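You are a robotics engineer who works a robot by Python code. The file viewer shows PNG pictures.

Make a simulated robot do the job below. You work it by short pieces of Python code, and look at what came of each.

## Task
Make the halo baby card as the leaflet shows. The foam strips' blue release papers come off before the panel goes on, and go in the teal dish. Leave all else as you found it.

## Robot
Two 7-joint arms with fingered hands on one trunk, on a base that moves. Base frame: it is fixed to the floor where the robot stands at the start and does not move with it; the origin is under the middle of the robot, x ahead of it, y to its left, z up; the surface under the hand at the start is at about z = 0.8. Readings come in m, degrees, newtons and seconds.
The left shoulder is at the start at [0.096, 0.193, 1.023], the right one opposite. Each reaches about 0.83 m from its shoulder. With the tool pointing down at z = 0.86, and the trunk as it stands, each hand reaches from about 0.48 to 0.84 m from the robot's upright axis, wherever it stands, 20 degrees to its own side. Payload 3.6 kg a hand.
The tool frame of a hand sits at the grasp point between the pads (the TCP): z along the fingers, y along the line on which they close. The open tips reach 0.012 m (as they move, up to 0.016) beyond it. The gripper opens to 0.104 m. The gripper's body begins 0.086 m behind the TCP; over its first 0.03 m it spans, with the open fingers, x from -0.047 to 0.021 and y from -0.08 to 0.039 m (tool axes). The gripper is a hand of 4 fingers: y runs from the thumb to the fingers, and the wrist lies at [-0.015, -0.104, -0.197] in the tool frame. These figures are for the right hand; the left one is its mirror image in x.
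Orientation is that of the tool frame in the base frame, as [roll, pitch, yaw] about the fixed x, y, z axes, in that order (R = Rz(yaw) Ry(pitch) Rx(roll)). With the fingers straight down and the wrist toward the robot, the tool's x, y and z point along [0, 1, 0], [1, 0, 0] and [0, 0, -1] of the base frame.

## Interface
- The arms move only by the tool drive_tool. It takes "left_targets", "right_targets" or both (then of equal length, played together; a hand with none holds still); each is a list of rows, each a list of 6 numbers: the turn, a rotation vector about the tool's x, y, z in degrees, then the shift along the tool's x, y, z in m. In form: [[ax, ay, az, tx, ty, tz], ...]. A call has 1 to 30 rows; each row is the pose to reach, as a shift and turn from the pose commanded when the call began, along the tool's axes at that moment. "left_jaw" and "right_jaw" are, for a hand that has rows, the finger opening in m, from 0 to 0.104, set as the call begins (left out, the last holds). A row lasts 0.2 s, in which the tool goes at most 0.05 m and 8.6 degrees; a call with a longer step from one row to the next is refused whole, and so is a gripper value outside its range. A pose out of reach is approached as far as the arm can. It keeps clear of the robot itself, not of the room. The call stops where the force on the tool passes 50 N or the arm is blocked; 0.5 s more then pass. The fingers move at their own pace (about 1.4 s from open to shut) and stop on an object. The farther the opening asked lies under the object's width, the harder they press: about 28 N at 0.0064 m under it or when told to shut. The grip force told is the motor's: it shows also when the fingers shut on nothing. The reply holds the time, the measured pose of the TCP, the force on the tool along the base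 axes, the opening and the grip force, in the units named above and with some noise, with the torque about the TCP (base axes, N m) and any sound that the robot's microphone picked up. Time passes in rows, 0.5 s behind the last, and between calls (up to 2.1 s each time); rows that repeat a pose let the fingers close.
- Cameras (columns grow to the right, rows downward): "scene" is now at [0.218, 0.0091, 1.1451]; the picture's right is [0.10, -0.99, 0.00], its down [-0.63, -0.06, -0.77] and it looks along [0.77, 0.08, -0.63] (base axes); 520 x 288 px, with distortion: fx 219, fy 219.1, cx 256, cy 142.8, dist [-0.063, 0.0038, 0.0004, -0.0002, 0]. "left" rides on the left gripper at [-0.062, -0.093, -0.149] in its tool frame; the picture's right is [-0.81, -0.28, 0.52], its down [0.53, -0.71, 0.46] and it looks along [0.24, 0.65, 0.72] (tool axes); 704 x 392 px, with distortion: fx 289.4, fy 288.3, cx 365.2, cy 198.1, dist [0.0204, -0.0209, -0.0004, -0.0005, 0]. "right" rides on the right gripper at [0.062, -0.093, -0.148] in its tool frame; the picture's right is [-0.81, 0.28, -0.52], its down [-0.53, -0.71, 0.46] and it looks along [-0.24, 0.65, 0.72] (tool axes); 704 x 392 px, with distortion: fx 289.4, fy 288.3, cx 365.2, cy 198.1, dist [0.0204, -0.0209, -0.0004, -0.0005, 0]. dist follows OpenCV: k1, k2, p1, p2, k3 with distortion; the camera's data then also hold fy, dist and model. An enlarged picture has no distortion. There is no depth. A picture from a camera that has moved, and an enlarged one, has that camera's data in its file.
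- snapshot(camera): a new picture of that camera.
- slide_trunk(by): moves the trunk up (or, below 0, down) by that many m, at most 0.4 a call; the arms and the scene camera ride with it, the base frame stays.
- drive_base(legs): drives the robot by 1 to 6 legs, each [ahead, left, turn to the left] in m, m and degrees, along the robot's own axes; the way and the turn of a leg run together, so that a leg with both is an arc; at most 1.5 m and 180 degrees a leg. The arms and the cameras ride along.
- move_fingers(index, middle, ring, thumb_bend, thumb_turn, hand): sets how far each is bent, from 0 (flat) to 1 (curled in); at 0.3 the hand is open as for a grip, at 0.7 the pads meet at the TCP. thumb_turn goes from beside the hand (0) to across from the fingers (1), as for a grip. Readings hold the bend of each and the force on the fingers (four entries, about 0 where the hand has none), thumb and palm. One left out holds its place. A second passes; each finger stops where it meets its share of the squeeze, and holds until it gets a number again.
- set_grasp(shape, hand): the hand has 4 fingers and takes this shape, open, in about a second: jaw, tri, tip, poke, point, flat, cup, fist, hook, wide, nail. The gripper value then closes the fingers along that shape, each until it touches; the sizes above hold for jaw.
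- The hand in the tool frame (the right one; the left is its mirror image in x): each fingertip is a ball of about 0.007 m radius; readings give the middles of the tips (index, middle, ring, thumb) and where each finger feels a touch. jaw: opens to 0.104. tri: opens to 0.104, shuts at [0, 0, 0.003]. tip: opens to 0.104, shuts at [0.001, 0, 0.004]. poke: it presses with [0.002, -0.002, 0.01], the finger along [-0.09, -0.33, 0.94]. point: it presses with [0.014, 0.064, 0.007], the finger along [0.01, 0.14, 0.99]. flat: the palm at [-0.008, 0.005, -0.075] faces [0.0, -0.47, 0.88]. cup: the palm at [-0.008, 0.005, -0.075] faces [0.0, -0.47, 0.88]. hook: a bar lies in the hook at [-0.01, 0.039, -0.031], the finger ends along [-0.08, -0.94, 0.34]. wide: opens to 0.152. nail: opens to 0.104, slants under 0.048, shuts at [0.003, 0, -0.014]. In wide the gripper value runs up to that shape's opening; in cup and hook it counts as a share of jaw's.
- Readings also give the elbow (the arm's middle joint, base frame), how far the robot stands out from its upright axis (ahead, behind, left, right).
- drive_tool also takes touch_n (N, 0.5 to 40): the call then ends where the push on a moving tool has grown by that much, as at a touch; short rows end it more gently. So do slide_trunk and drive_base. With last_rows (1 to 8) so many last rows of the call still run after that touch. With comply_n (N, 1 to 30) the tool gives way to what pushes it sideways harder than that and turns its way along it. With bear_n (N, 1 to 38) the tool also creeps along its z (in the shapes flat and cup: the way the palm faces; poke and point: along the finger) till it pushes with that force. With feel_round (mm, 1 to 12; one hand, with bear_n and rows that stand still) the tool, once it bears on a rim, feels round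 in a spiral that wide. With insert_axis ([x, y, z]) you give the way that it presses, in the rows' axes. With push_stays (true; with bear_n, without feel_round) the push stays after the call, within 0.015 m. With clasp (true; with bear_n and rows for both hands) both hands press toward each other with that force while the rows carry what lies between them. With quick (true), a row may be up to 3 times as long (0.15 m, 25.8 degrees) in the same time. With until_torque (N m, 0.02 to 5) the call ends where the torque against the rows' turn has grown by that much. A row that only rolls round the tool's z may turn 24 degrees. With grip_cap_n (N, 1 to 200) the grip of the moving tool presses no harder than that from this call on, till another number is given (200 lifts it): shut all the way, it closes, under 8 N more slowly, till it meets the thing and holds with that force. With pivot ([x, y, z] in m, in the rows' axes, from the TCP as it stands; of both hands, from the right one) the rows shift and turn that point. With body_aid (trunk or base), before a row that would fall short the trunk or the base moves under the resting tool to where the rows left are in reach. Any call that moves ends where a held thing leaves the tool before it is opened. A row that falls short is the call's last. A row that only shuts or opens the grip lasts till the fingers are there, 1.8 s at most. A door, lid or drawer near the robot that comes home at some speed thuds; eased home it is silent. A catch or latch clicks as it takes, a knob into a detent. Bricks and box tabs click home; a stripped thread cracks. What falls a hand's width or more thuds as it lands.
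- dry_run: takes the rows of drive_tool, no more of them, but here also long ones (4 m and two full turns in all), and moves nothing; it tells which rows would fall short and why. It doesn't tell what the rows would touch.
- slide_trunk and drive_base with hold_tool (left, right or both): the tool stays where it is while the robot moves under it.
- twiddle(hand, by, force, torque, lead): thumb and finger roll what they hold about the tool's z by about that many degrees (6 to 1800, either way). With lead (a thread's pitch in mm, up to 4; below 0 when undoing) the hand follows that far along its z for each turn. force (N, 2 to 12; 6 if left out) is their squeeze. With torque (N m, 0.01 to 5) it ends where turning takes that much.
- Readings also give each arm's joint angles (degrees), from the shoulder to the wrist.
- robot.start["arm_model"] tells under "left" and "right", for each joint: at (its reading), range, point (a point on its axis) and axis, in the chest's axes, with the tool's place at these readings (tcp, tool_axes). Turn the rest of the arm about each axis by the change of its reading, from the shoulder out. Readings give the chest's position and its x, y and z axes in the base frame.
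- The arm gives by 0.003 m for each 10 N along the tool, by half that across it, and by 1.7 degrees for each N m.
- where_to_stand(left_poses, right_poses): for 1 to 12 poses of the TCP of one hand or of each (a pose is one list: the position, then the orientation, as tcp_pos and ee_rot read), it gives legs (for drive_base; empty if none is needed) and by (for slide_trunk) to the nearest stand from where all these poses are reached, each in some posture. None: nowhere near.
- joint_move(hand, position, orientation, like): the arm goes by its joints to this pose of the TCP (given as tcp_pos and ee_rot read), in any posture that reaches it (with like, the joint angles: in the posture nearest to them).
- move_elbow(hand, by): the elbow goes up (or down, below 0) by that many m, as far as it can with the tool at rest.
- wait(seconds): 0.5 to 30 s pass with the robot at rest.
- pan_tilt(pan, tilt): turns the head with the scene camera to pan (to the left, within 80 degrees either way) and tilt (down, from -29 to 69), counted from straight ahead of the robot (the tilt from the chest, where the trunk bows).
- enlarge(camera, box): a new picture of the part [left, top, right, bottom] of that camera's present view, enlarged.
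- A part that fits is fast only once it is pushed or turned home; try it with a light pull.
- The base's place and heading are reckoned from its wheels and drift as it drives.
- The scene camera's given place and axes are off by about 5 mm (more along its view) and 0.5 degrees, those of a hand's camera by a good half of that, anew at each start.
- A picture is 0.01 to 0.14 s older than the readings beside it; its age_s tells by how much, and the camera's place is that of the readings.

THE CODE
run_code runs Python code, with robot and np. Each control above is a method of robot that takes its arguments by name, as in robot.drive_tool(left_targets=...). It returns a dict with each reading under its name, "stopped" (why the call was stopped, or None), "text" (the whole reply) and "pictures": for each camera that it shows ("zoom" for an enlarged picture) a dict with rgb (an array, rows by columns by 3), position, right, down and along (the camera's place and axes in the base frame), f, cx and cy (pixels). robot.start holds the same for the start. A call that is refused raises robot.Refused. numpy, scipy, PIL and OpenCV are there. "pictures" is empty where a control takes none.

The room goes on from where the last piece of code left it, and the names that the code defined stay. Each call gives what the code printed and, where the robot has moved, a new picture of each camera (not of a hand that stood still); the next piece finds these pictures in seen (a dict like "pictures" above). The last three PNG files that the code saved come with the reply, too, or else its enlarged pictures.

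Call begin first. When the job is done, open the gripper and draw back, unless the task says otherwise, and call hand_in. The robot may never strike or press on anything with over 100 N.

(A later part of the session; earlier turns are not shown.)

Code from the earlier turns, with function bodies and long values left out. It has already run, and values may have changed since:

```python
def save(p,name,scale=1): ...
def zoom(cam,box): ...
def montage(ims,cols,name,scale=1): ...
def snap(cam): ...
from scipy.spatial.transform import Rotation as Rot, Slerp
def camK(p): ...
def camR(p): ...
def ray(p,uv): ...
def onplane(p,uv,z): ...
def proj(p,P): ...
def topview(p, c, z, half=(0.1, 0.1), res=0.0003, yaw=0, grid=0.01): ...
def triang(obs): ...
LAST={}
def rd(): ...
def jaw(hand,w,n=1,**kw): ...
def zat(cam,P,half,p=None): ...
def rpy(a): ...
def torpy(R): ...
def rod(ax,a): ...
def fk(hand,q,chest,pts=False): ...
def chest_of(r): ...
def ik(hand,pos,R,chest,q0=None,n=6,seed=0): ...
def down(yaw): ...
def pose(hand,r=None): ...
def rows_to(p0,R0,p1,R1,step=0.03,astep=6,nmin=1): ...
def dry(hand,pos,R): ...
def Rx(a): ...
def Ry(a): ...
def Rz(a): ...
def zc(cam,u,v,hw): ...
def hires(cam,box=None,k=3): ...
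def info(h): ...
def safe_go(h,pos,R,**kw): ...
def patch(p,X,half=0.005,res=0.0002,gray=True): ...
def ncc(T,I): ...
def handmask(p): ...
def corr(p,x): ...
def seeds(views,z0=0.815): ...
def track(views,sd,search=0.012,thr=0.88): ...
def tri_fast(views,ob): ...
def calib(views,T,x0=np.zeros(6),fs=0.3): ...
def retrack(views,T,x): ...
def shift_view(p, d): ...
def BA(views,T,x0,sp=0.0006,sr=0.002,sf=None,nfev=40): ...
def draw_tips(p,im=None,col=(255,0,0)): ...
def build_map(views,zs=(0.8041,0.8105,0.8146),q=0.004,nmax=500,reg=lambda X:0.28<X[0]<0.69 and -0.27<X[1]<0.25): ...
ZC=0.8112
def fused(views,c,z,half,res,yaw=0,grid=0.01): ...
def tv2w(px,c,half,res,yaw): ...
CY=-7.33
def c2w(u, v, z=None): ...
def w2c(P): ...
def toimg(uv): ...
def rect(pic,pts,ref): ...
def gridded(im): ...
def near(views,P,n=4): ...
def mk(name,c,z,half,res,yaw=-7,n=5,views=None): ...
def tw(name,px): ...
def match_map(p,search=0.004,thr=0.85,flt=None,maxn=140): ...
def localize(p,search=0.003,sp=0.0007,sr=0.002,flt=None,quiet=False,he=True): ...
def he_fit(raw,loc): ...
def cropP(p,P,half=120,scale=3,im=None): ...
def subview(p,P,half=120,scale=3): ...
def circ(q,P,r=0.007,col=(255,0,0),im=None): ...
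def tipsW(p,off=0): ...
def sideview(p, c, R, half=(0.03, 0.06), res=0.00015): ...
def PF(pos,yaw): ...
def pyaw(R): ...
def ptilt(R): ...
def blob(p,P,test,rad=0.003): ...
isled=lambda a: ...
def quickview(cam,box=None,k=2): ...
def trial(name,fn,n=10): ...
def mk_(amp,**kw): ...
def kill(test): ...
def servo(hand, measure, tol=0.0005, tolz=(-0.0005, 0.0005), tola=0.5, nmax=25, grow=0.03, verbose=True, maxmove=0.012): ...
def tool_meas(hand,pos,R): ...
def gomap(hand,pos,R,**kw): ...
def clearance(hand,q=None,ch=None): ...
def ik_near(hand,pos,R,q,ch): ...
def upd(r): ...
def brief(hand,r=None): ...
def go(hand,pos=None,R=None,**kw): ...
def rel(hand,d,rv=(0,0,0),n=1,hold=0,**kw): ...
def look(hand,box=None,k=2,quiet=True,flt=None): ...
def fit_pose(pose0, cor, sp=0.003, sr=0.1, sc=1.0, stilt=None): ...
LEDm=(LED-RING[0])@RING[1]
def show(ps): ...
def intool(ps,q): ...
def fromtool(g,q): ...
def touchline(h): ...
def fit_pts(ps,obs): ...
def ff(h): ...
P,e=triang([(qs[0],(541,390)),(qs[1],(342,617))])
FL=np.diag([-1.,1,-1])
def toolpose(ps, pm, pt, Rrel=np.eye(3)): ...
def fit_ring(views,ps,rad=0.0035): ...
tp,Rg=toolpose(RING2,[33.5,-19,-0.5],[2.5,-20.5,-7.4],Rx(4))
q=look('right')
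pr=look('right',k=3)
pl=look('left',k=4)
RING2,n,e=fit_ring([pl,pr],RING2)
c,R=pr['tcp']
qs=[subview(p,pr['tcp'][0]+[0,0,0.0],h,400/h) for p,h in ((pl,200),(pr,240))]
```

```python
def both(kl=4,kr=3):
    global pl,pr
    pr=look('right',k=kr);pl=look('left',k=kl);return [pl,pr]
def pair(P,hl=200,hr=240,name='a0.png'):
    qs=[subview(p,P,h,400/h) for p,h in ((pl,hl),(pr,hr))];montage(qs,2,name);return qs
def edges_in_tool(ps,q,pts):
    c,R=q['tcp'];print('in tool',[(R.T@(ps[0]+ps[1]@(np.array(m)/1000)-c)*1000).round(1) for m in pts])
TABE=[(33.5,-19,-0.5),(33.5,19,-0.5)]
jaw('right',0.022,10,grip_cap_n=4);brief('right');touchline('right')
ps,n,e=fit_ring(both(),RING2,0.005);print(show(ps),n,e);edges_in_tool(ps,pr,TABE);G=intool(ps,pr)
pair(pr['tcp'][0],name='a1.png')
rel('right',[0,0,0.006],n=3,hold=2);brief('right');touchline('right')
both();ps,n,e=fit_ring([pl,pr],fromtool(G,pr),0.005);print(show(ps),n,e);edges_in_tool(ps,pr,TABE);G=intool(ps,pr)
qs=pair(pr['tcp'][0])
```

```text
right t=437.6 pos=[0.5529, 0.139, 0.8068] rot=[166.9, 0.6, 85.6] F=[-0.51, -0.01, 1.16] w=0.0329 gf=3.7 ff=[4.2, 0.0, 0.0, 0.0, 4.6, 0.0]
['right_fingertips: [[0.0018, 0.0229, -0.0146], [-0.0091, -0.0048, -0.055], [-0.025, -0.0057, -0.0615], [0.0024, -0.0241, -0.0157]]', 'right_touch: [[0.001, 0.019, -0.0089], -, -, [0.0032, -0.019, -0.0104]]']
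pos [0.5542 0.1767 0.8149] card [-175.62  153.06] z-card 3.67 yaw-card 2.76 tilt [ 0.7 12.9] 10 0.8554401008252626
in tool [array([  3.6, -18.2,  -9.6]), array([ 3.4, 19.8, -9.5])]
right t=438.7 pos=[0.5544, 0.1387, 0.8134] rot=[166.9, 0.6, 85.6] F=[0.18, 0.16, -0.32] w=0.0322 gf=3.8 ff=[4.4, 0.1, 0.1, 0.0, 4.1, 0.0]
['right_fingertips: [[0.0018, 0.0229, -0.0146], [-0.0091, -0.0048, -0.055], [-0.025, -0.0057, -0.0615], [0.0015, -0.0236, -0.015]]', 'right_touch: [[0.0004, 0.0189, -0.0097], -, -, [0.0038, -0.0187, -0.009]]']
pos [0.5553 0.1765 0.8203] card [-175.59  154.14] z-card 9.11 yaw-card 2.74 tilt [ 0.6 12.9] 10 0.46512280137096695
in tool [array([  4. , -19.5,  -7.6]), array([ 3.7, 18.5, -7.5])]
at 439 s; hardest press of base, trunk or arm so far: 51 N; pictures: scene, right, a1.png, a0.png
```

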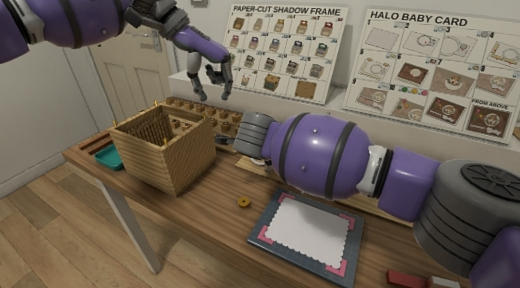

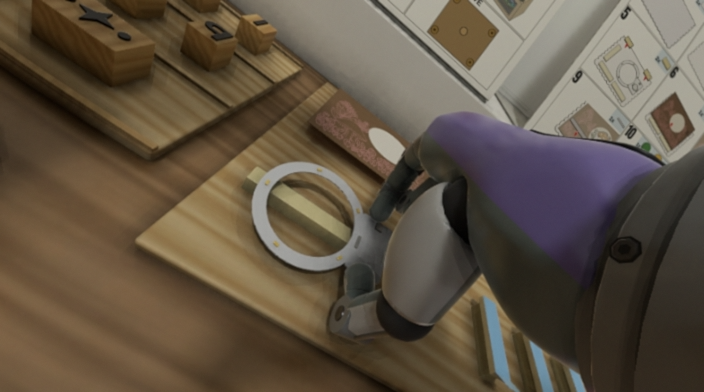

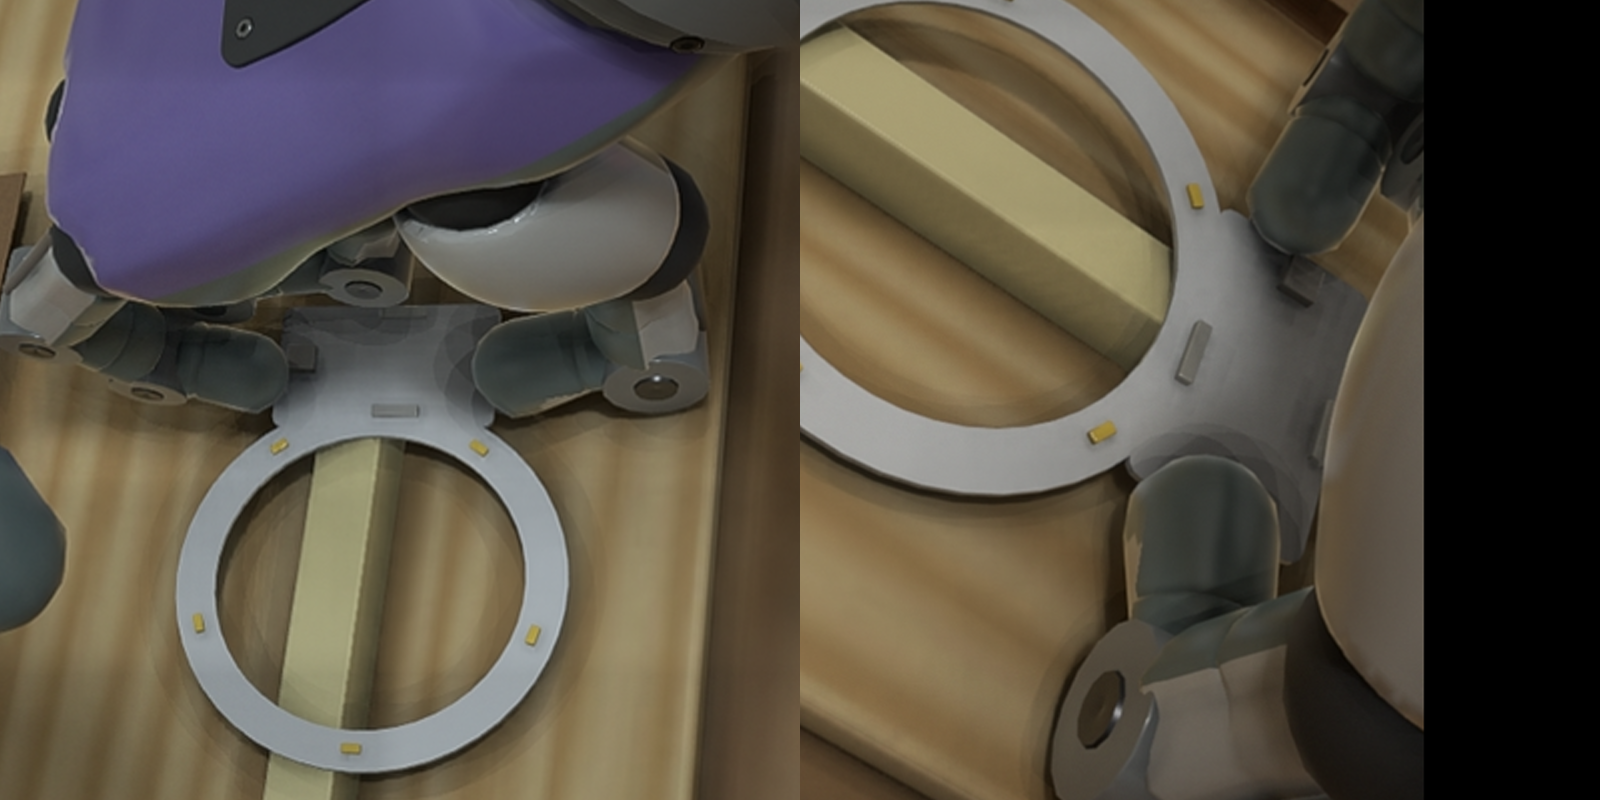

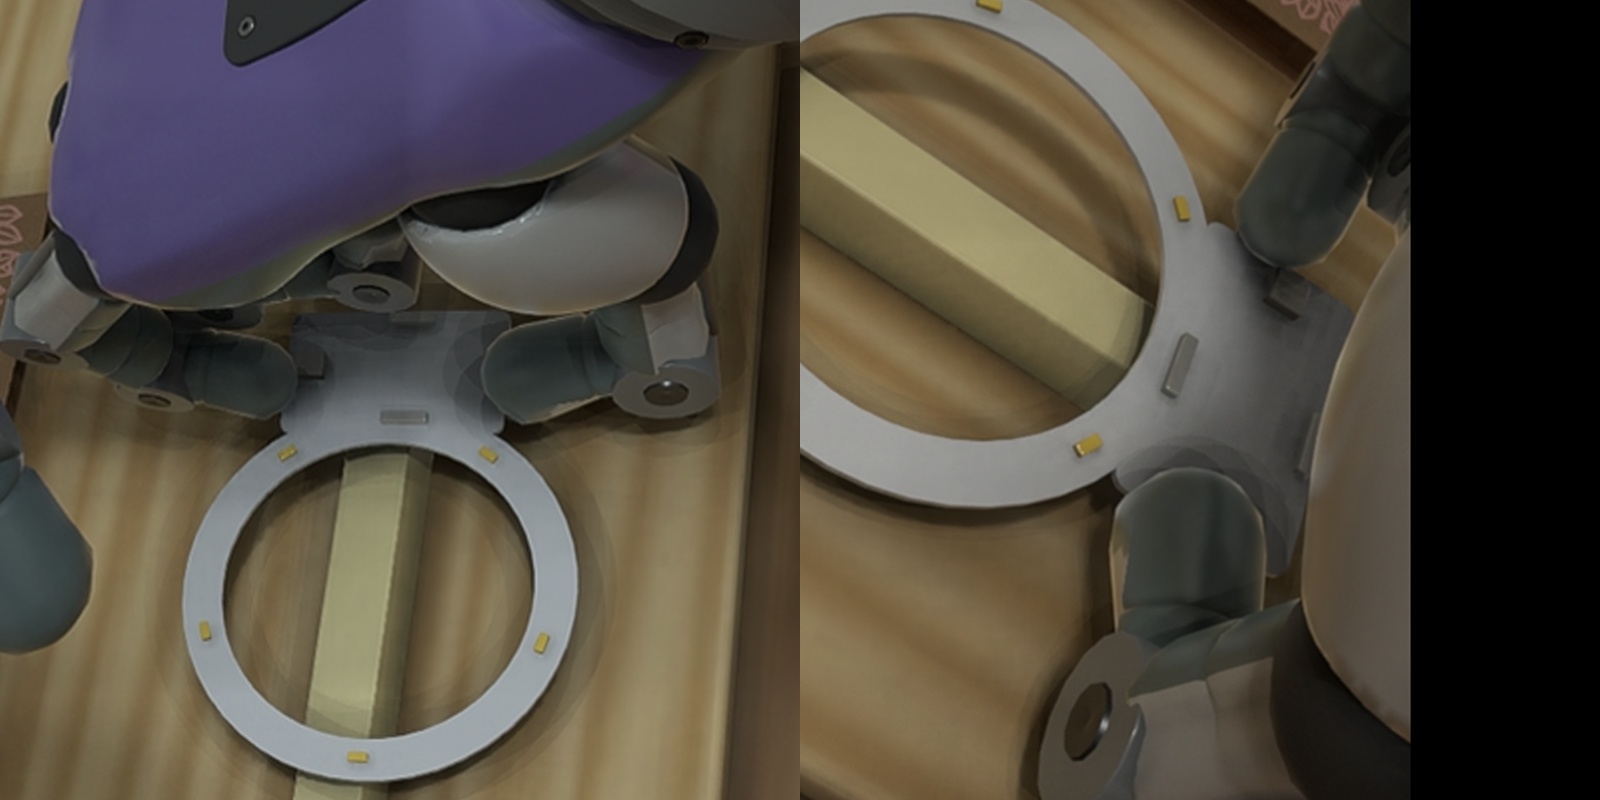

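```python
def target(u,v,h,yaw=0): return c2w(u,v,ZC+h/1000),Rz(CY+yaw-90)
def tool_for(ps,G):
    R=ps[1]@G[1].T;return ps[0]-R@G[0],R
rel('right',[0,0,0.04],n=4);brief('right')
RT=(10.3,8.8)
tp,Rg=tool_for(target(*RT,50),G);print(tp,torpy(Rg),dry('right',tp,Rg))
gomap('right',tp,Rg,step=0.02);brief('right')
tp,Rg=tool_for(target(*RT,18),G);gomap('right',tp,Rg,step=0.01);brief('right');info('right')
safe_go('left',[0.42,0.21,1.0],down(35));safe_go('left',[0.40,0.19,0.90],down(35));info('left');print(clearance('left'))
pr=look('right',k=3,quiet=False);pl=look('left',k=4,quiet=False)
ps,n,e=fit_ring([pl,pr],fromtool(G,pr),0.005);print(show(ps),n,e);edges_in_tool(ps,pr,TABE);G=intool(ps,pr)
qs=pair(ps[0],260,260)
```

```text
right t=439.9 pos=[0.5556, 0.14, 0.8527] rot=[167.0, 0.7, 85.5] F=[0.3, -0.2, -0.9] w=0.0322 gf=4.0 ff=[4.4, 0.2, 0.0, 0.0, 4.3, 0.0]
[ 0.3831 -0.0264  0.8532] [179.8416  -0.0387  83.0053] every row is in reach
right fingertips at the last pose, as now bent (base frame): [[0.404, -0.028, 0.866], [0.376, -0.036, 0.907], [0.372, -0.052, 0.914], [0.358, -0.023, 0.867]]
right t=442.8 pos=[0.3803, -0.0272, 0.8538] rot=[179.8, -0.2, 83.2] F=[-0.7, 0.2, 0.7] w=0.0322 gf=4.2 ff=[5.3, 0.0, 0.0, 0.1, 4.9, 0.0]
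   err [-0.0028 -0.0008  0.0006]
right t=442.8 pos=[0.3803, -0.0272, 0.8538] rot=[179.8, -0.2, 83.2] F=[-0.7, 0.2, 0.7] w=0.0322 gf=4.2 ff=[5.3, 0.0, 0.0, 0.1, 4.9, 0.0]
right t=444.0 pos=[0.3845, -0.0266, 0.8197] rot=[179.9, -0.1, 83.2] F=[-0.5, 0.7, -0.3] w=0.0322 gf=4.9 ff=[5.5, 0.1, 0.1, 0.0, 4.8, 0.0]
right [118.7, 29.2, -88.5, 127.2, 47.5, -100.5, 100.7] elbow [0.2862, -0.3188, 1.0091] chest [-0.0112, -0.0008, 1.054]
elbow raised; predicted clearance 0.027 -> 0.027
left t=447.8 pos=[0.4031, 0.1913, 0.9014] rot=[-179.9, -0.1, 35.1] F=[-0.5, 0.4, -0.3] w=0.0282 gf=0.1 ff=[0.1, 0.0, 0.0, 0.0, 0.1, 0.0]
   err [0.0031 0.0013 0.0014]
left [150.2, 68.3, -108.0, 115.8, 106.4, -54.1, -11.0] elbow [0.1342, 0.4739, 1.0915] chest [-0.0116, -0.0, 1.0533]
0.039139388435153466
loc right 119 inl 108 med px 0.37 d [-1.2   1.73 -0.69  1.22 -0.68  0.19]
loc left 91 inl 72 med px 0.44 d [-0.2  -0.57  0.57  0.28 -1.16 -0.24]
pos [0.389  0.0094 0.8287] card [11.43 10.56] z-card 17.52 yaw-card 0.21 tilt [-0.5 -0. ] 10 0.3127785245343375
in tool [array([  1.4, -17.8,  -8.8]), array([ 1.2, 20.2, -8.6])]
at 448 s; hardest press of base, trunk or arm so far: 51 N; pictures: scene, right, left, a0.png
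```

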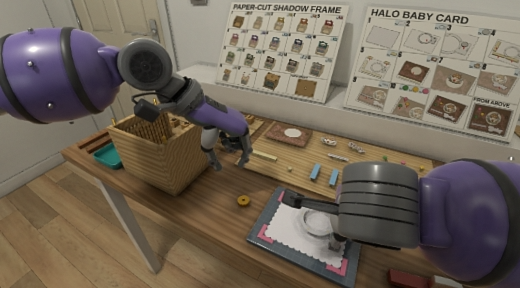

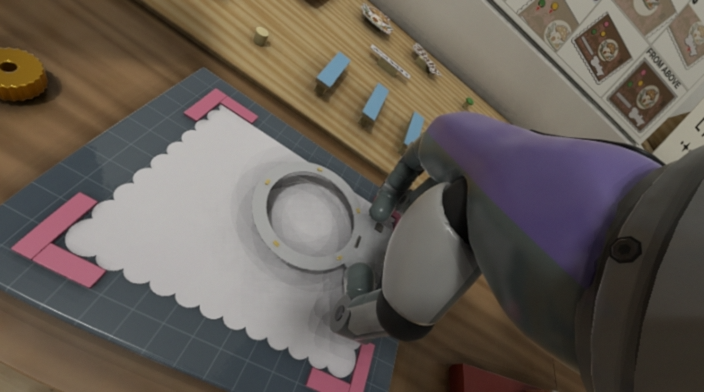

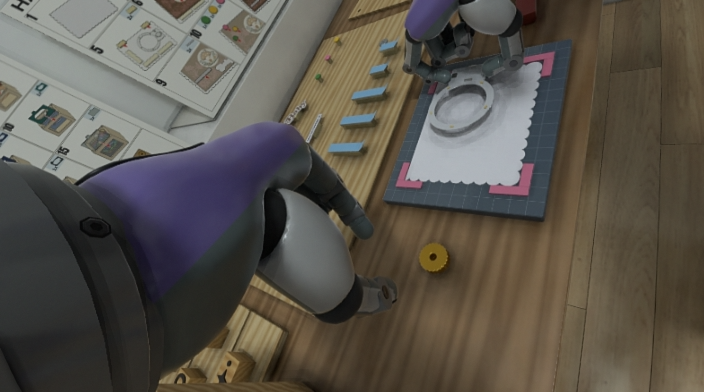

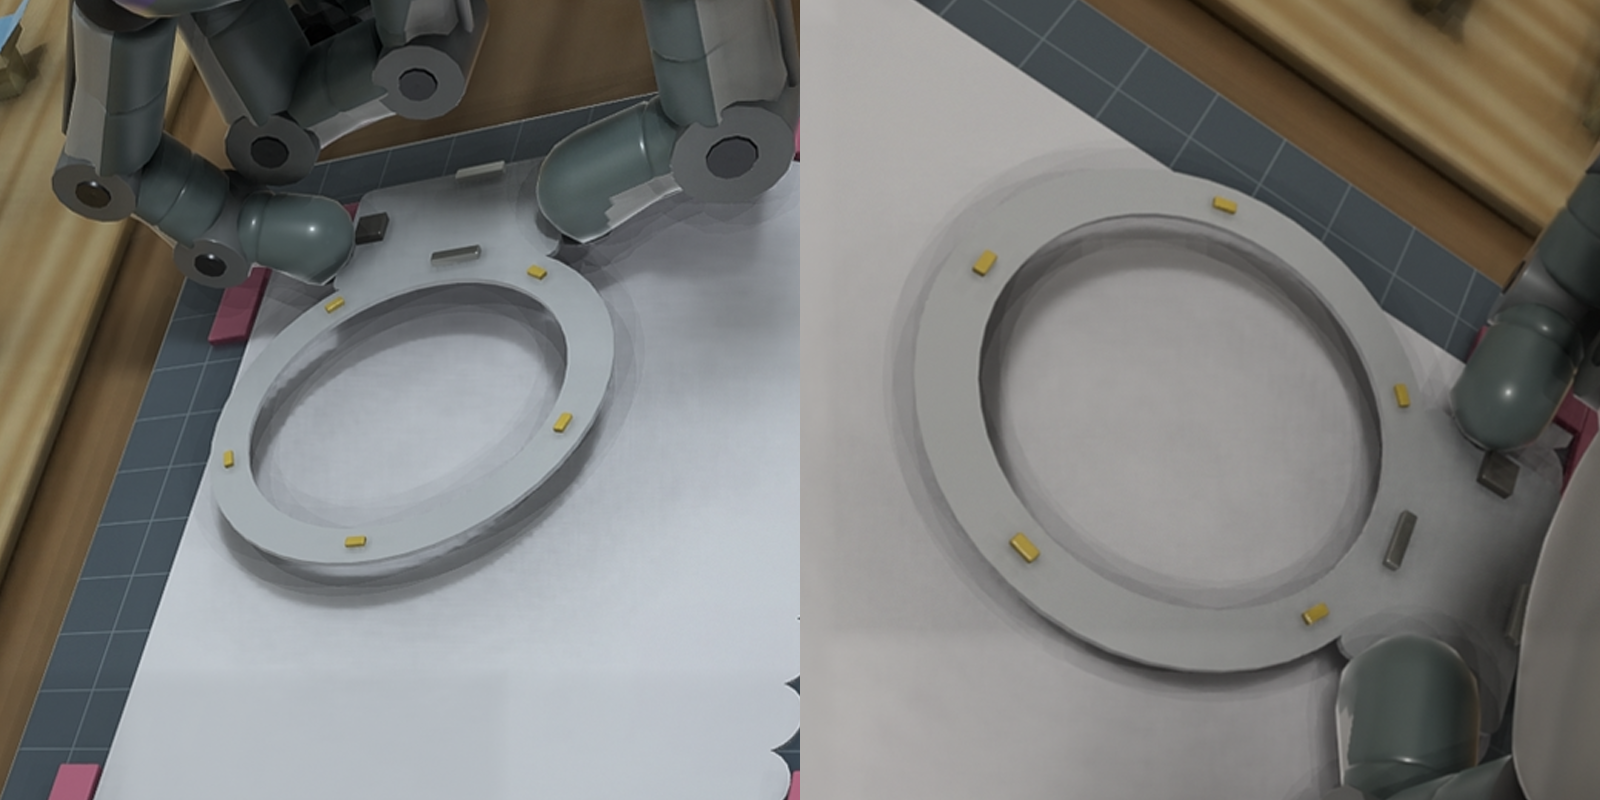

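```python
def relook(pv,P=None,half=90):
    # new picture from a camera that has not moved, with the same correction as pv
    cam=pv['cam'];b=pv['base']
    if P is None: box=None
    else:
        u,v=proj(b,P);box=[u-half,v-half*0.557,u+half,v+half*0.557]
        H,W=b['rgb'].shape[:2];du=max(0,-box[0])-max(0,box[2]-W);dv=max(0,-box[1])-max(0,box[3]-H)
        box=[box[0]+du,box[1]+dv,box[2]+du,box[3]+dv]
    z=dict(zoom(cam,box))
    for k in ('position','right','down','along','cam','base'): z[k]=pv[k]
    z['mask']=handmask(z) if cam!='scene' else np.ones(z['rgb'].shape[:2],bool)
    if 'tcp' in pv: z['tcp']=pv['tcp'];z['tips']=pv['tips']
    return z
ST={}
def piece_meas(hand,fit,tgt,other=True,half=90,k=2):
    def m():
        q=look(hand,k=k);pred=fromtool(ST['G'],q);vs=[q]
        if other: vs.append(relook(ST['obs'],pred[0],half))
        ps,n,e=fit(vs,pred);ST['G']=intool(ps,q);ST['ps']=ps;ST['views']=vs
        a=np.degrees(Rot.from_matrix(ps[1]@tgt[1].T).as_rotvec());a[:2]*=ST.get('tiltw',0.5)
        return ps[0]-tgt[0],a,q
    return m
ST['G']=G;ST['obs']=pl
tg=target(*RT,4.9)
m=piece_meas('right',fit_ring,tg);e,a,_=m();print(e,a)
rel('right',-e+[0,0,0.003],-a,n=4,touch_n=2);brief('right')
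ok,_=servo('right',m,tol=0.0005,tolz=(-0.0007,0.0008),tola=0.4);brief('right');touchline('right');print(show(ST['ps']))
both();qs=pair(ST['ps'][0],260,260)
```

```text
[ 0.0016 -0.0013  0.0126] [ 0.3171 -0.0392  0.259 ]
right t=449.0 pos=[0.3825, -0.0251, 0.8103] rot=[179.6, 0.3, 82.6] F=[-0.9, 0.7, -0.4] w=0.0322 gf=3.9 ff=[5.6, 0.1, 0.0, 0.1, 4.9, 0.1]
   0 [-0.38  0.88  1.68] [ 0.09 -0.16 -0.24] F [-0.9, 0.7, -0.4]
   1 [ 0.91  0.13 -0.49] [ 0.04 -0.14 -0.33] F [-0.7, 0.0, 0.7]
   2 [ 0.23  1.21 -0.79] [-0.01  0.08  0.22] F [0.3, -0.1, -0.4]
   3 [-0.43 -0.74  0.01] [-0.03  0.05  0.22] F [-0.4, 0.2, -0.1]
   4 [-0.31 -0.73  0.04] [-0.02  0.05  0.22] F [0.1, 0.1, 0.2]
   5 [0.25 0.83 0.21] [0.01 0.08 0.26] F [-0.3, 0.3, 0.0]
   6 [ 0.71 -0.13 -0.  ] [-0.01  0.07  0.25] F [0.2, -0.3, -0.1]
   7 [-0.33 -0.48  0.1 ] [-0.03  0.06  0.22] F [-0.3, 0.6, -0.3]
servo ok after 7 [-0.33 -0.48  0.1 ] [-0.03  0.06  0.22]
right t=453.0 pos=[0.3827, -0.0257, 0.8083] rot=[-179.9, 0.5, 83.0] F=[-0.3, 0.6, -0.3] w=0.0322 gf=4.2 ff=[5.6, 0.1, 0.1, 0.0, 4.8, 0.0]
['right_fingertips: [[0.0018, 0.0229, -0.0146], [-0.0091, -0.0048, -0.055], [-0.025, -0.0057, -0.0615], [0.0019, -0.0237, -0.015]]', 'right_touch: [[0.0002, 0.0184, -0.0093], -, -, [0.0037, -0.0181, -0.0094]]']
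pos [0.3871 0.0102 0.8162] card [10.82  8.53] z-card 5.00 yaw-card 0.22 tilt [ 0.1 -0.1]
at 453 s; hardest press of base, trunk or arm so far: 51 N; pictures: scene, right, a0.png
```

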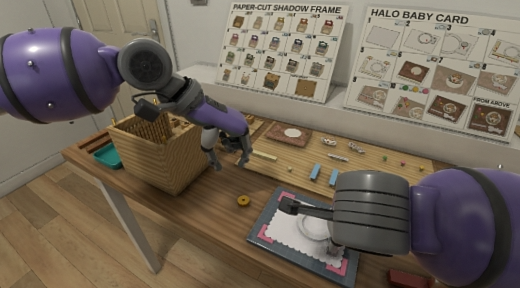

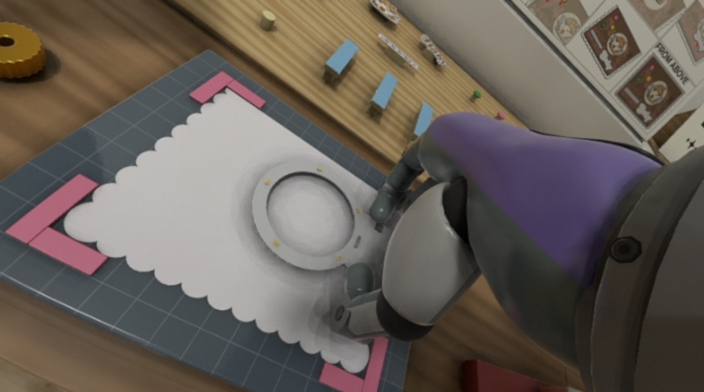

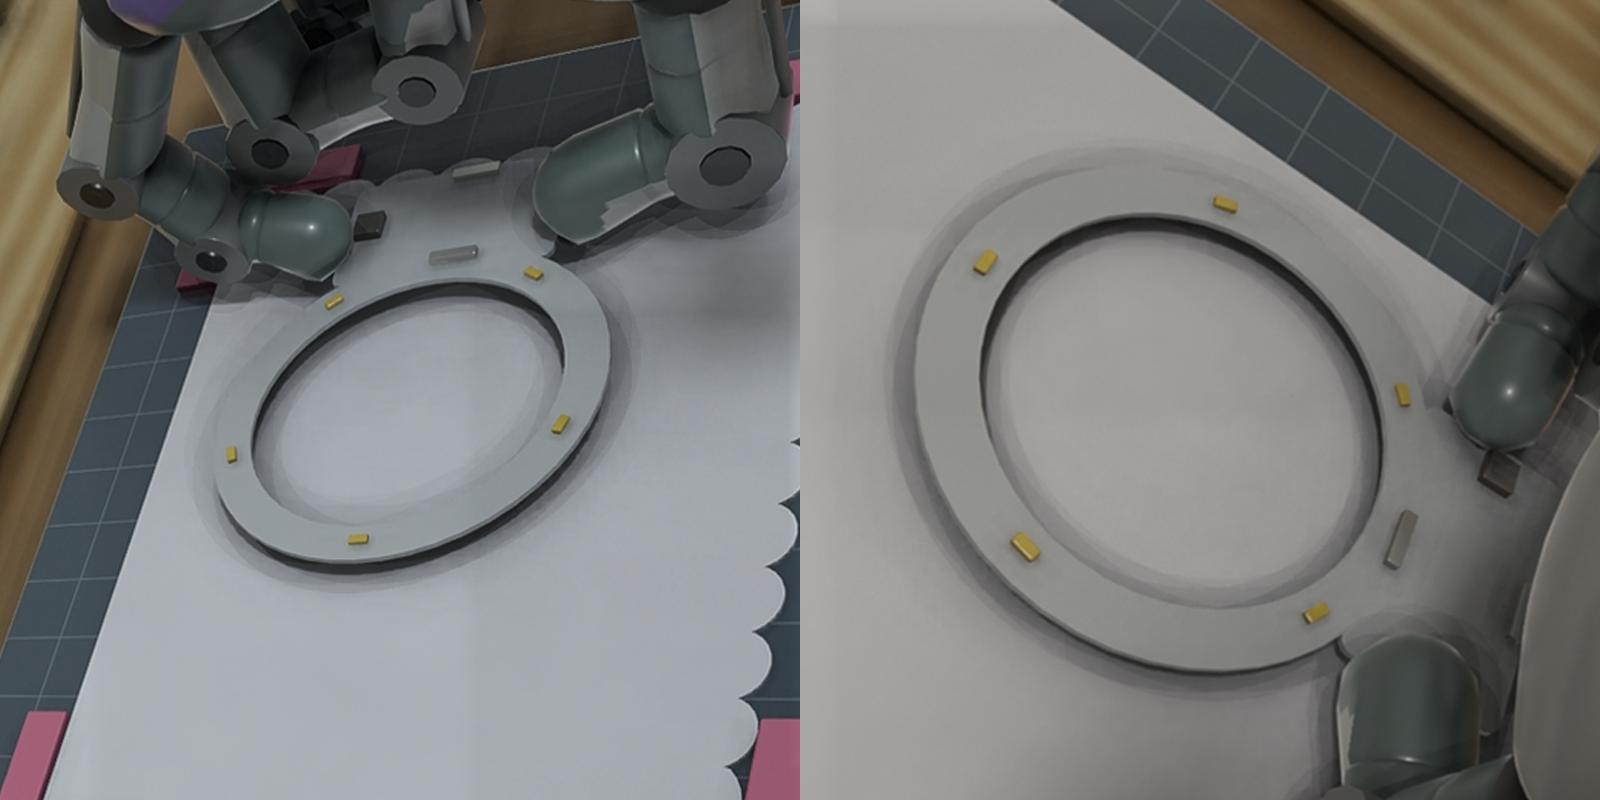

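```python
jaw('right',0.022,5,grip_cap_n=1.5);brief('right');e,a,_=m();print(show(ST['ps']))
if np.linalg.norm(e[:2])<0.0009:
    jaw('right',0.046,5);brief('right')
    both();ps,n,e=fit_ring([pl,pr],target(*RT,1),0.005);print(show(ps),n,e)
    qs=pair(ps[0],260,260)
```

```text
right t=454.3 pos=[0.3828, -0.0257, 0.8083] rot=[-179.9, 0.5, 82.9] F=[-0.17, 0.06, -0.07] w=0.0316 gf=1.5 ff=[4.5, 0.0, 0.0, 0.0, 3.8, 0.0]
pos [0.3868 0.0102 0.8158] card [10.86  8.26] z-card 4.55 yaw-card 0.42 tilt [0.2 0.3]
right t=456.3 pos=[0.3828, -0.0257, 0.8083] rot=[-179.9, 0.5, 82.9] F=[0.23, -0.16, 0.11] w=0.0453 gf=0.0 ff=[0.0, 0.0, 0.0, 0.1, 0.1, 0.1]
pos [0.3857 0.0108 0.812 ] card [10.48  7.1 ] z-card 0.78 yaw-card 0.93 tilt [0.1 0. ] 10 0.31980562716682925
at 456 s; hardest press of base, trunk or arm so far: 51 N; pictures: scene, right, a0.png
```

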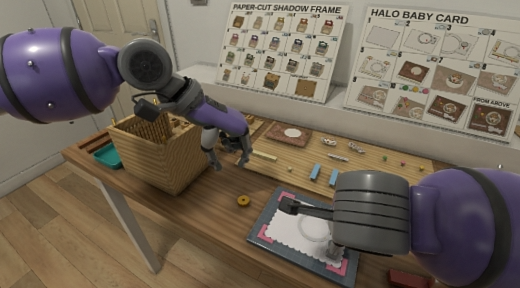

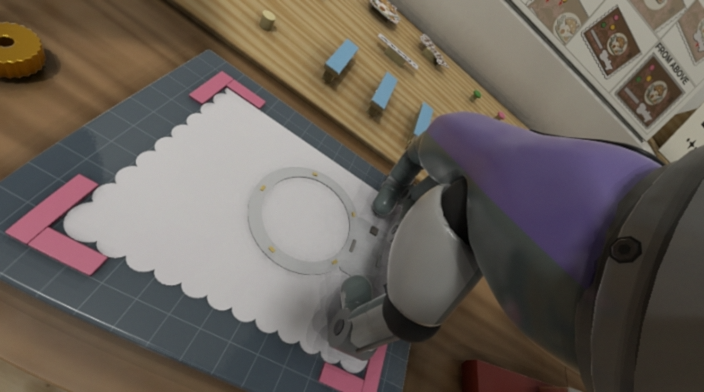

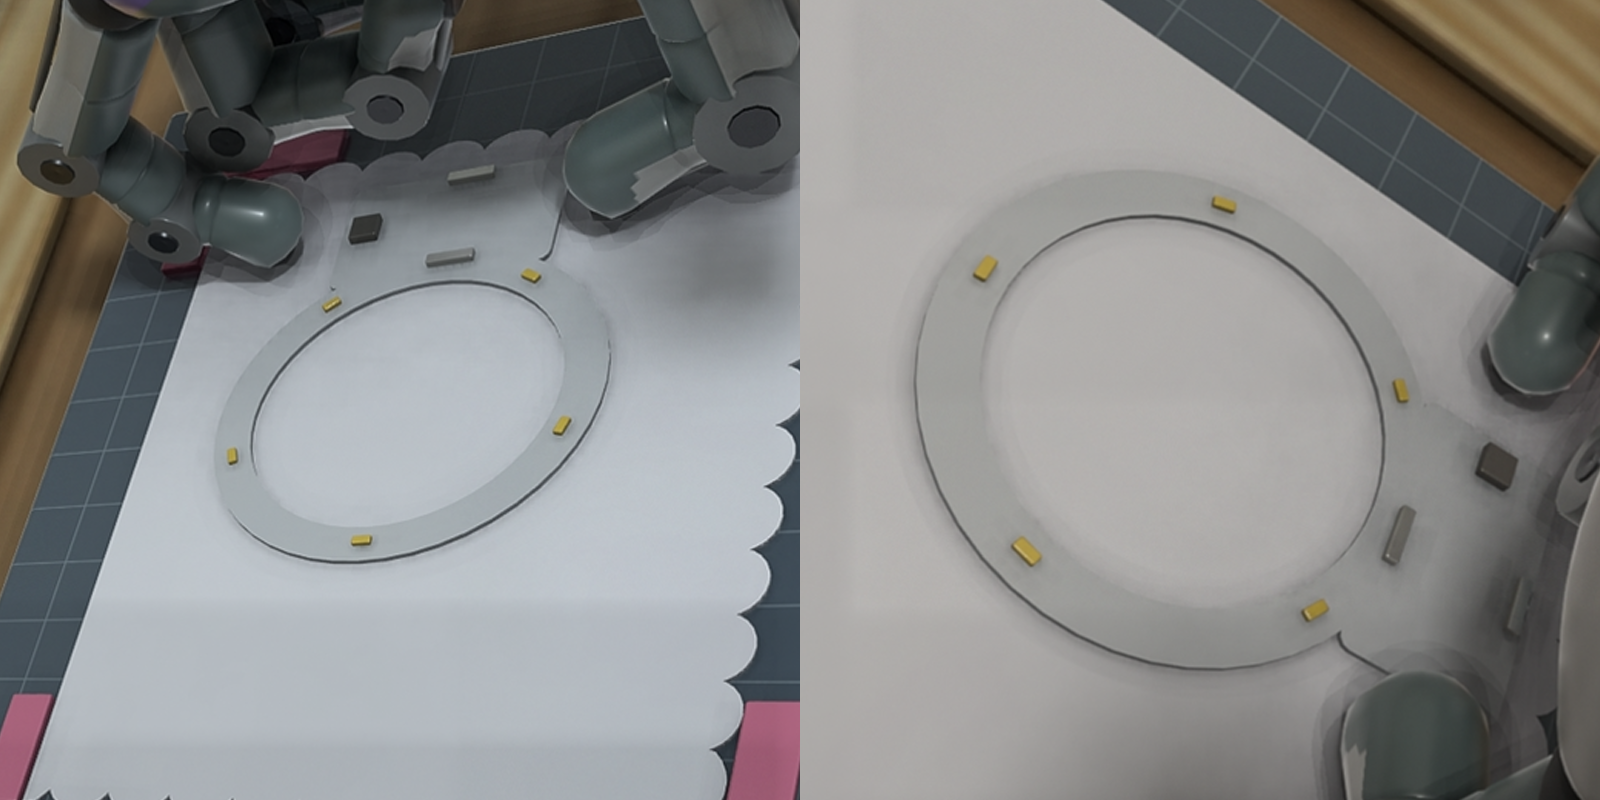

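```python
RINGC=ps
rel('right',[0,0,0.04],n=4)
upd(robot.set_grasp(shape='poke',hand='right'));print(LAST['right_fingertips'],LAST['right_grip_width'])
Rp=down(82.7)
def cdir(du,dv): return c2w(du,dv)-c2w(0,0)
POKE=np.array([0.001,-0.001,0.0115])
def poke_pose(P,R=None):
    R=Rp if R is None else R
    return np.array(P)-R@POKE,R
P=RINGC[0]+RINGC[1]@[0.003,-0.029,0]
tp,_=poke_pose(P+[0,0,0.006]);gomap('right',tp+[0,0,0.01],Rp);gomap('right',tp,Rp)
servo('right',tool_meas('right',tp,Rp),tol=0.001,tolz=(-0.002,0.002))
both();qs=[subview(p,P,h,400/h) for p,h in ((pl,160),(pr,160))]
for q in qs: circ(q,tipsW(pr)[0],0.0065);circ(q,P,0.0005,(0,255,0))
montage(qs,2,'a0.png')
```

```text
[[0.0012, 0.0072, 0.0055], [-0.0081, -0.003, -0.0415], [-0.0249, -0.0069, -0.0511], [0.0095, -0.0006, -0.0393]] 0.0
   0 [-0.3   1.53 -0.23] [-0.03 -0.09 -0.26] F [-0.1, -0.9, -0.7]
   1 [ 1.32  0.72 -1.56] [ 0.11 -0.14 -0.13] F [-0.2, -0.5, -0.2]
   2 [-0.02 -0.27 -0.39] [ 0.1  -0.17 -0.27] F [-0.2, 0.6, -0.6]
servo ok after 2 [-0.02 -0.27 -0.39] [ 0.1  -0.17 -0.27]
at 462 s; hardest press of base, trunk or arm so far: 51 N; pictures: scene, right, a0.png
```

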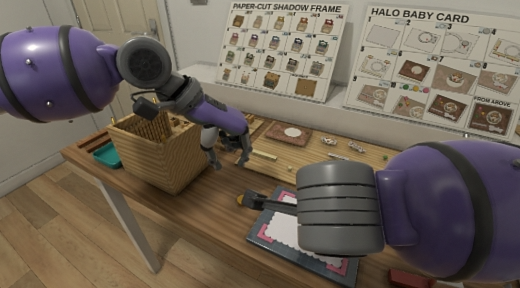

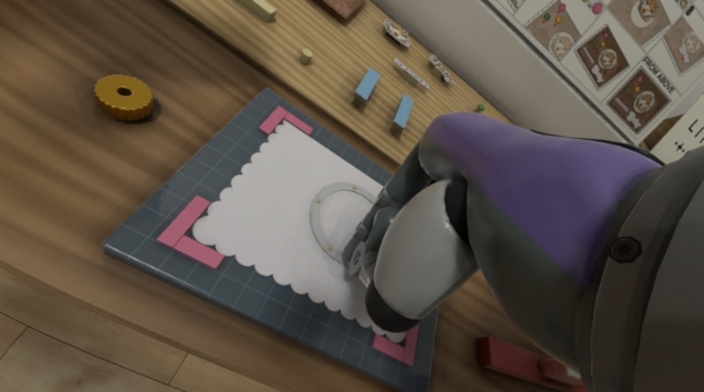

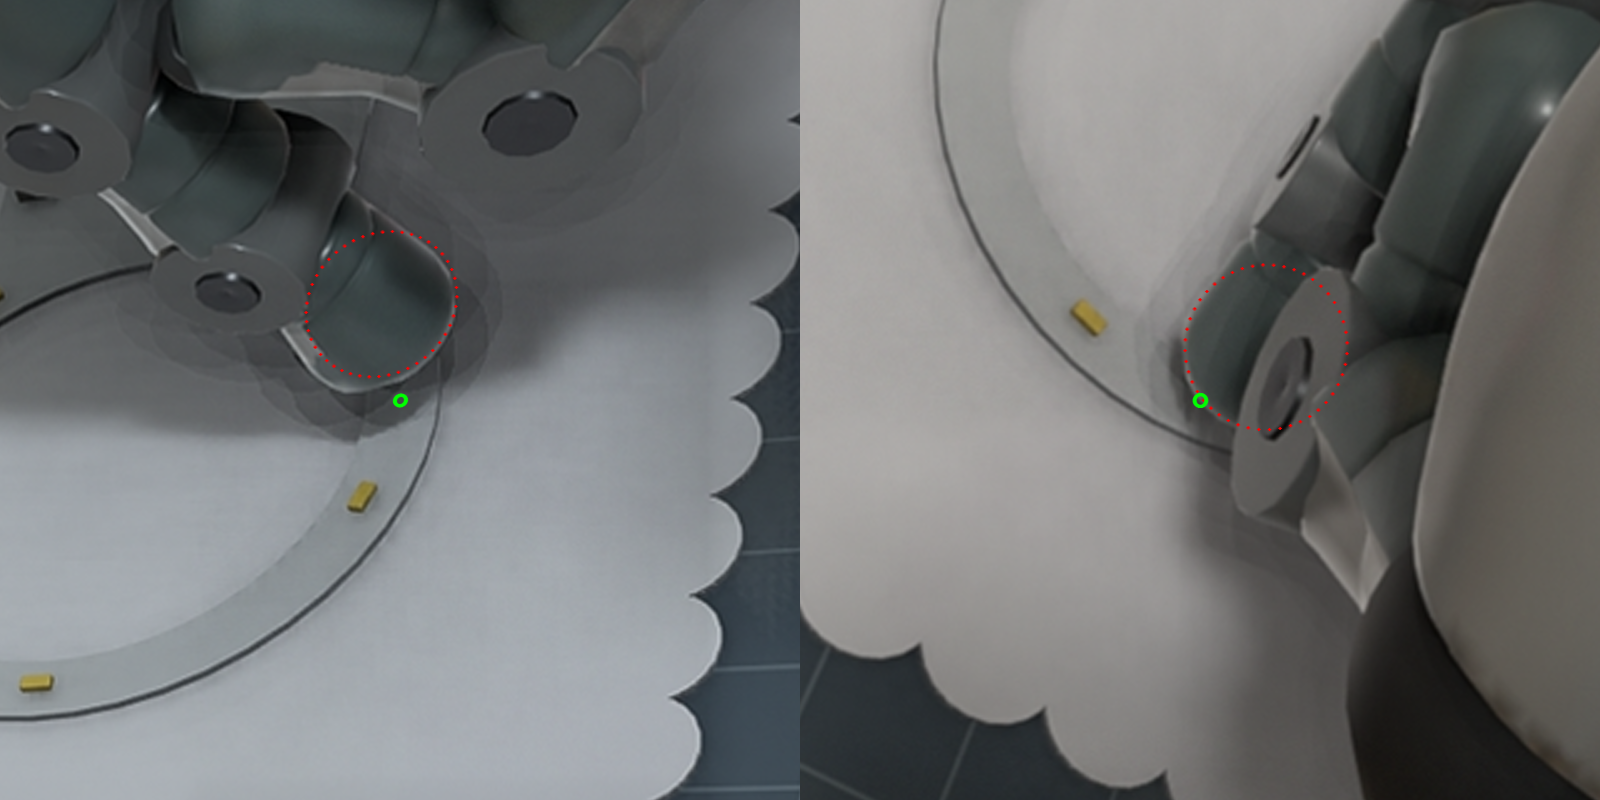

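```python
rel('right',[0,0,0.035],n=4)
upd(robot.set_grasp(shape='point',hand='right'));print(LAST['right_fingertips'])
rd();print(LAST['right_fingertips'])
t=np.array(LAST['right_fingertips'][0]);POKE=t+[0,0.0005,0.0075]
Rp=down(120)
tp,_=poke_pose(P+[0,0,0.006]);print(dry('right',tp,Rp))
gomap('right',tp+[0,0,0.025],Rp);gomap('right',tp,Rp);info('right')
servo('right',tool_meas('right',tp,Rp),tol=0.001,tolz=(-0.002,0.002))
both();qs=[subview(p,P,h,400/h) for p,h in ((pl,160),(pr,160))]
for q in qs: circ(q,tipsW(pr)[0],0.0065);circ(q,P,0.0005,(0,255,0))
montage(qs,2,'a0.png')
```

```text
[[0.0137, 0.0641, -0.0006], [-0.0093, -0.0075, -0.0518], [-0.025, -0.0096, -0.0578], [0.0191, 0.0326, -0.0282]]
[[0.0139, 0.0629, 0.0], [-0.0095, -0.0073, -0.0578], [-0.025, -0.0103, -0.0613], [0.0179, 0.0315, -0.0266]]
every row is in reach
right fingertips at the last pose, as now bent (base frame): [[0.358, 0.013, 0.825], [0.309, -0.042, 0.882], [0.314, -0.058, 0.886], [0.328, 0.0, 0.852]]
right t=467.0 pos=[0.3096, -0.0293, 0.8494] rot=[179.8, 0.0, 120.0] F=[0.2, 0.5, -1.0] w=0.096 gf=0.0 ff=[0.0, 0.1, 0.1, 0.0, 0.1, 0.0]
   err [ 0.001   0.0034 -0.0011]
right [127.1, 43.5, -96.7, 143.6, 50.4, -75.0, 76.6] elbow [0.2529, -0.3873, 1.0447] chest [-0.0132, -0.0011, 1.055]
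   0 [ 0.11 -2.35 -1.9 ] [-0.1   0.26 -0.1 ] F [0.6, 0.9, 0.2]
   1 [-0.2   0.13  2.19] [-0.08  0.23  0.11] F [-0.9, 0.2, -0.5]
   2 [ 1.18 -1.92  0.17] [-0.08  0.21 -0.05] F [-0.2, -0.1, 0.6]
   3 [-0.02  3.47  0.77] [-0.13  0.23 -0.05] F [0.3, 0.6, -0.5]
   4 [1.95 0.41 0.75] [-0.05  0.25  0.08] F [0.3, 0.0, 0.0]
   5 [ 0.38 -0.88  0.22] [-0.07  0.25 -0.08] F [0.1, -0.3, 0.4]
servo ok after 5 [ 0.38 -0.88  0.22] [-0.07  0.25 -0.08]
at 470 s; hardest press of base, trunk or arm so far: 51 N; pictures: scene, right, a0.png
```

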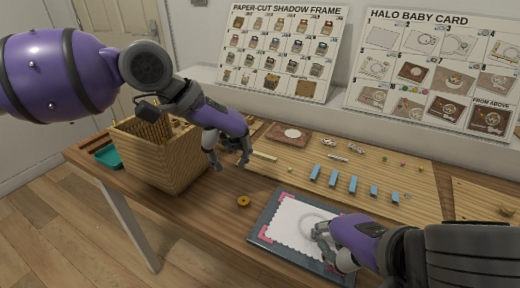

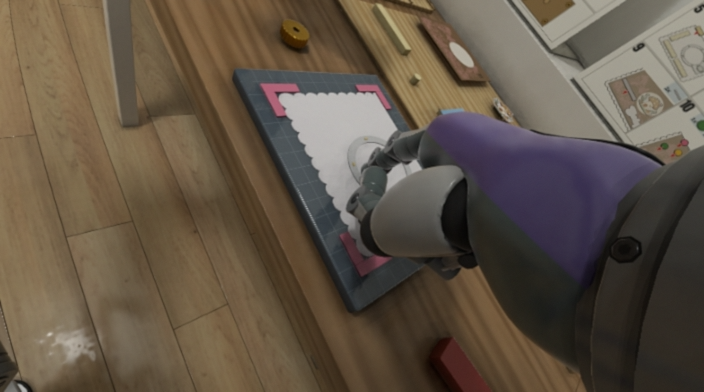

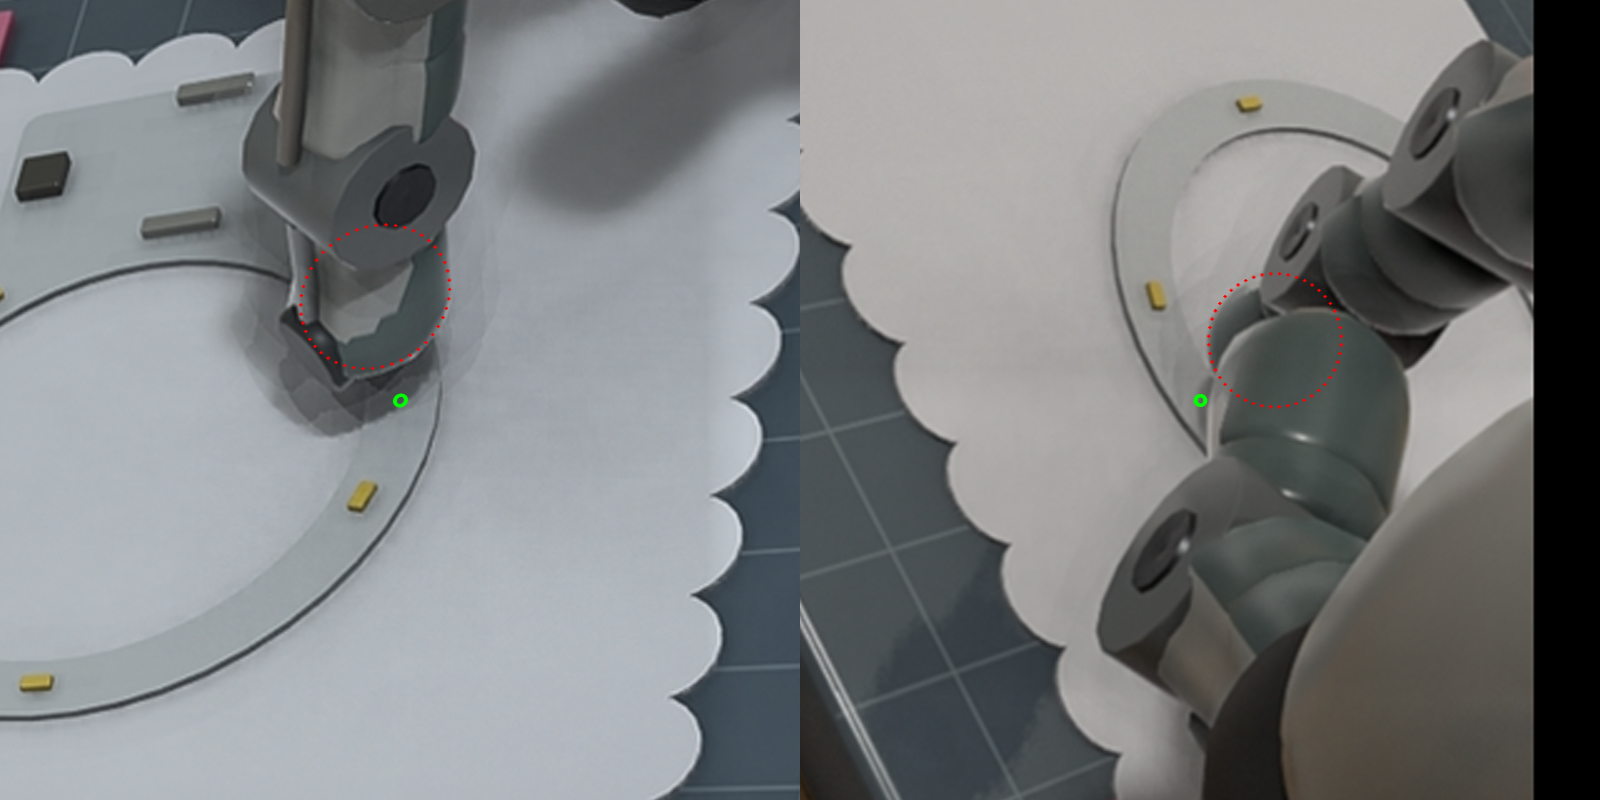

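```python
def ring_now():
    global RINGC
    vs=[relook(pl,RINGC[0],70),look('right')]
    RINGC,n,e=fit_ring(vs,RINGC,0.004);print('ring',show(RINGC),n,round(e,2));return vs[1]
rel('right',[0,0,-0.004],n=4,touch_n=0.8);brief('right')
for k in range(10):
    if ff('right')[0]>0.3: break
    rel('right',[0,0,-0.0007],n=1,touch_n=0.8);print(ff('right')[0],LAST['right_force'])
brief('right');touchline('right');q=ring_now();print(q['tcp'][0])
rel('right',cdir(0,1.7),n=3,hold=2);brief('right');touchline('right');q=ring_now();print(q['tcp'][0])
save(subview(relook(pl,P,60),P,250,1.6),'a0.png')
```

```text
right t=471.5 pos=[0.3081, -0.0331, 0.8216] rot=[-179.8, -0.1, 120.0] F=[-0.4, -0.4, 0.0] w=0.096 gf=0.0 ff=[0.1, 0.1, 0.0, 0.0, 0.0, 0.1]
0.0 [-0.5, 0.1, -0.4]
0.0 [-0.1, -0.3, -0.4]
0.4 [0.3, 0.1, 1.0]
right t=472.8 pos=[0.3093, -0.0336, 0.8202] rot=[-179.8, 0.0, 120.0] F=[0.3, 0.1, 1.0] w=0.096 gf=0.2 ff=[0.4, 0.1, 0.0, 0.1, 0.0, 0.0]
['right_fingertips: [[0.0139, 0.0629, 0.0], [-0.0095, -0.0073, -0.0578], [-0.025, -0.0103, -0.0613], [0.0171, 0.0304, -0.0268]]', 'right_touch: [[0.0143, 0.0629, 0.0061], -, -, -]']
ring pos [0.3857 0.0107 0.8119] card [10.54  7.13] z-card 0.66 yaw-card 0.94 tilt [0. 0.] 6 0.28
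[ 0.3089 -0.0343  0.8197]
right t=474.2 pos=[0.3102, -0.0337, 0.8193] rot=[-179.9, -0.1, 120.0] F=[-0.35, -0.23, 0.92] w=0.0 gf=0.1 ff=[1.8, 0.0, 0.1, 0.0, 0.0, 0.0]
['right_fingertips: [[0.0139, 0.0629, 0.0], [-0.0095, -0.0073, -0.0578], [-0.025, -0.0103, -0.0613], [0.0171, 0.0304, -0.0268]]', 'right_touch: [[0.0143, 0.0633, 0.0061], -, -, -]']
ring pos [0.3864 0.0109 0.8116] card [10.27  7.78] z-card 0.43 yaw-card 0.89 tilt [0.1 0.1] 6 0.42
[ 0.3094 -0.0332  0.8193]
at 474 s; hardest press of base, trunk or arm so far: 51 N; pictures: scene, right, a0.png
```

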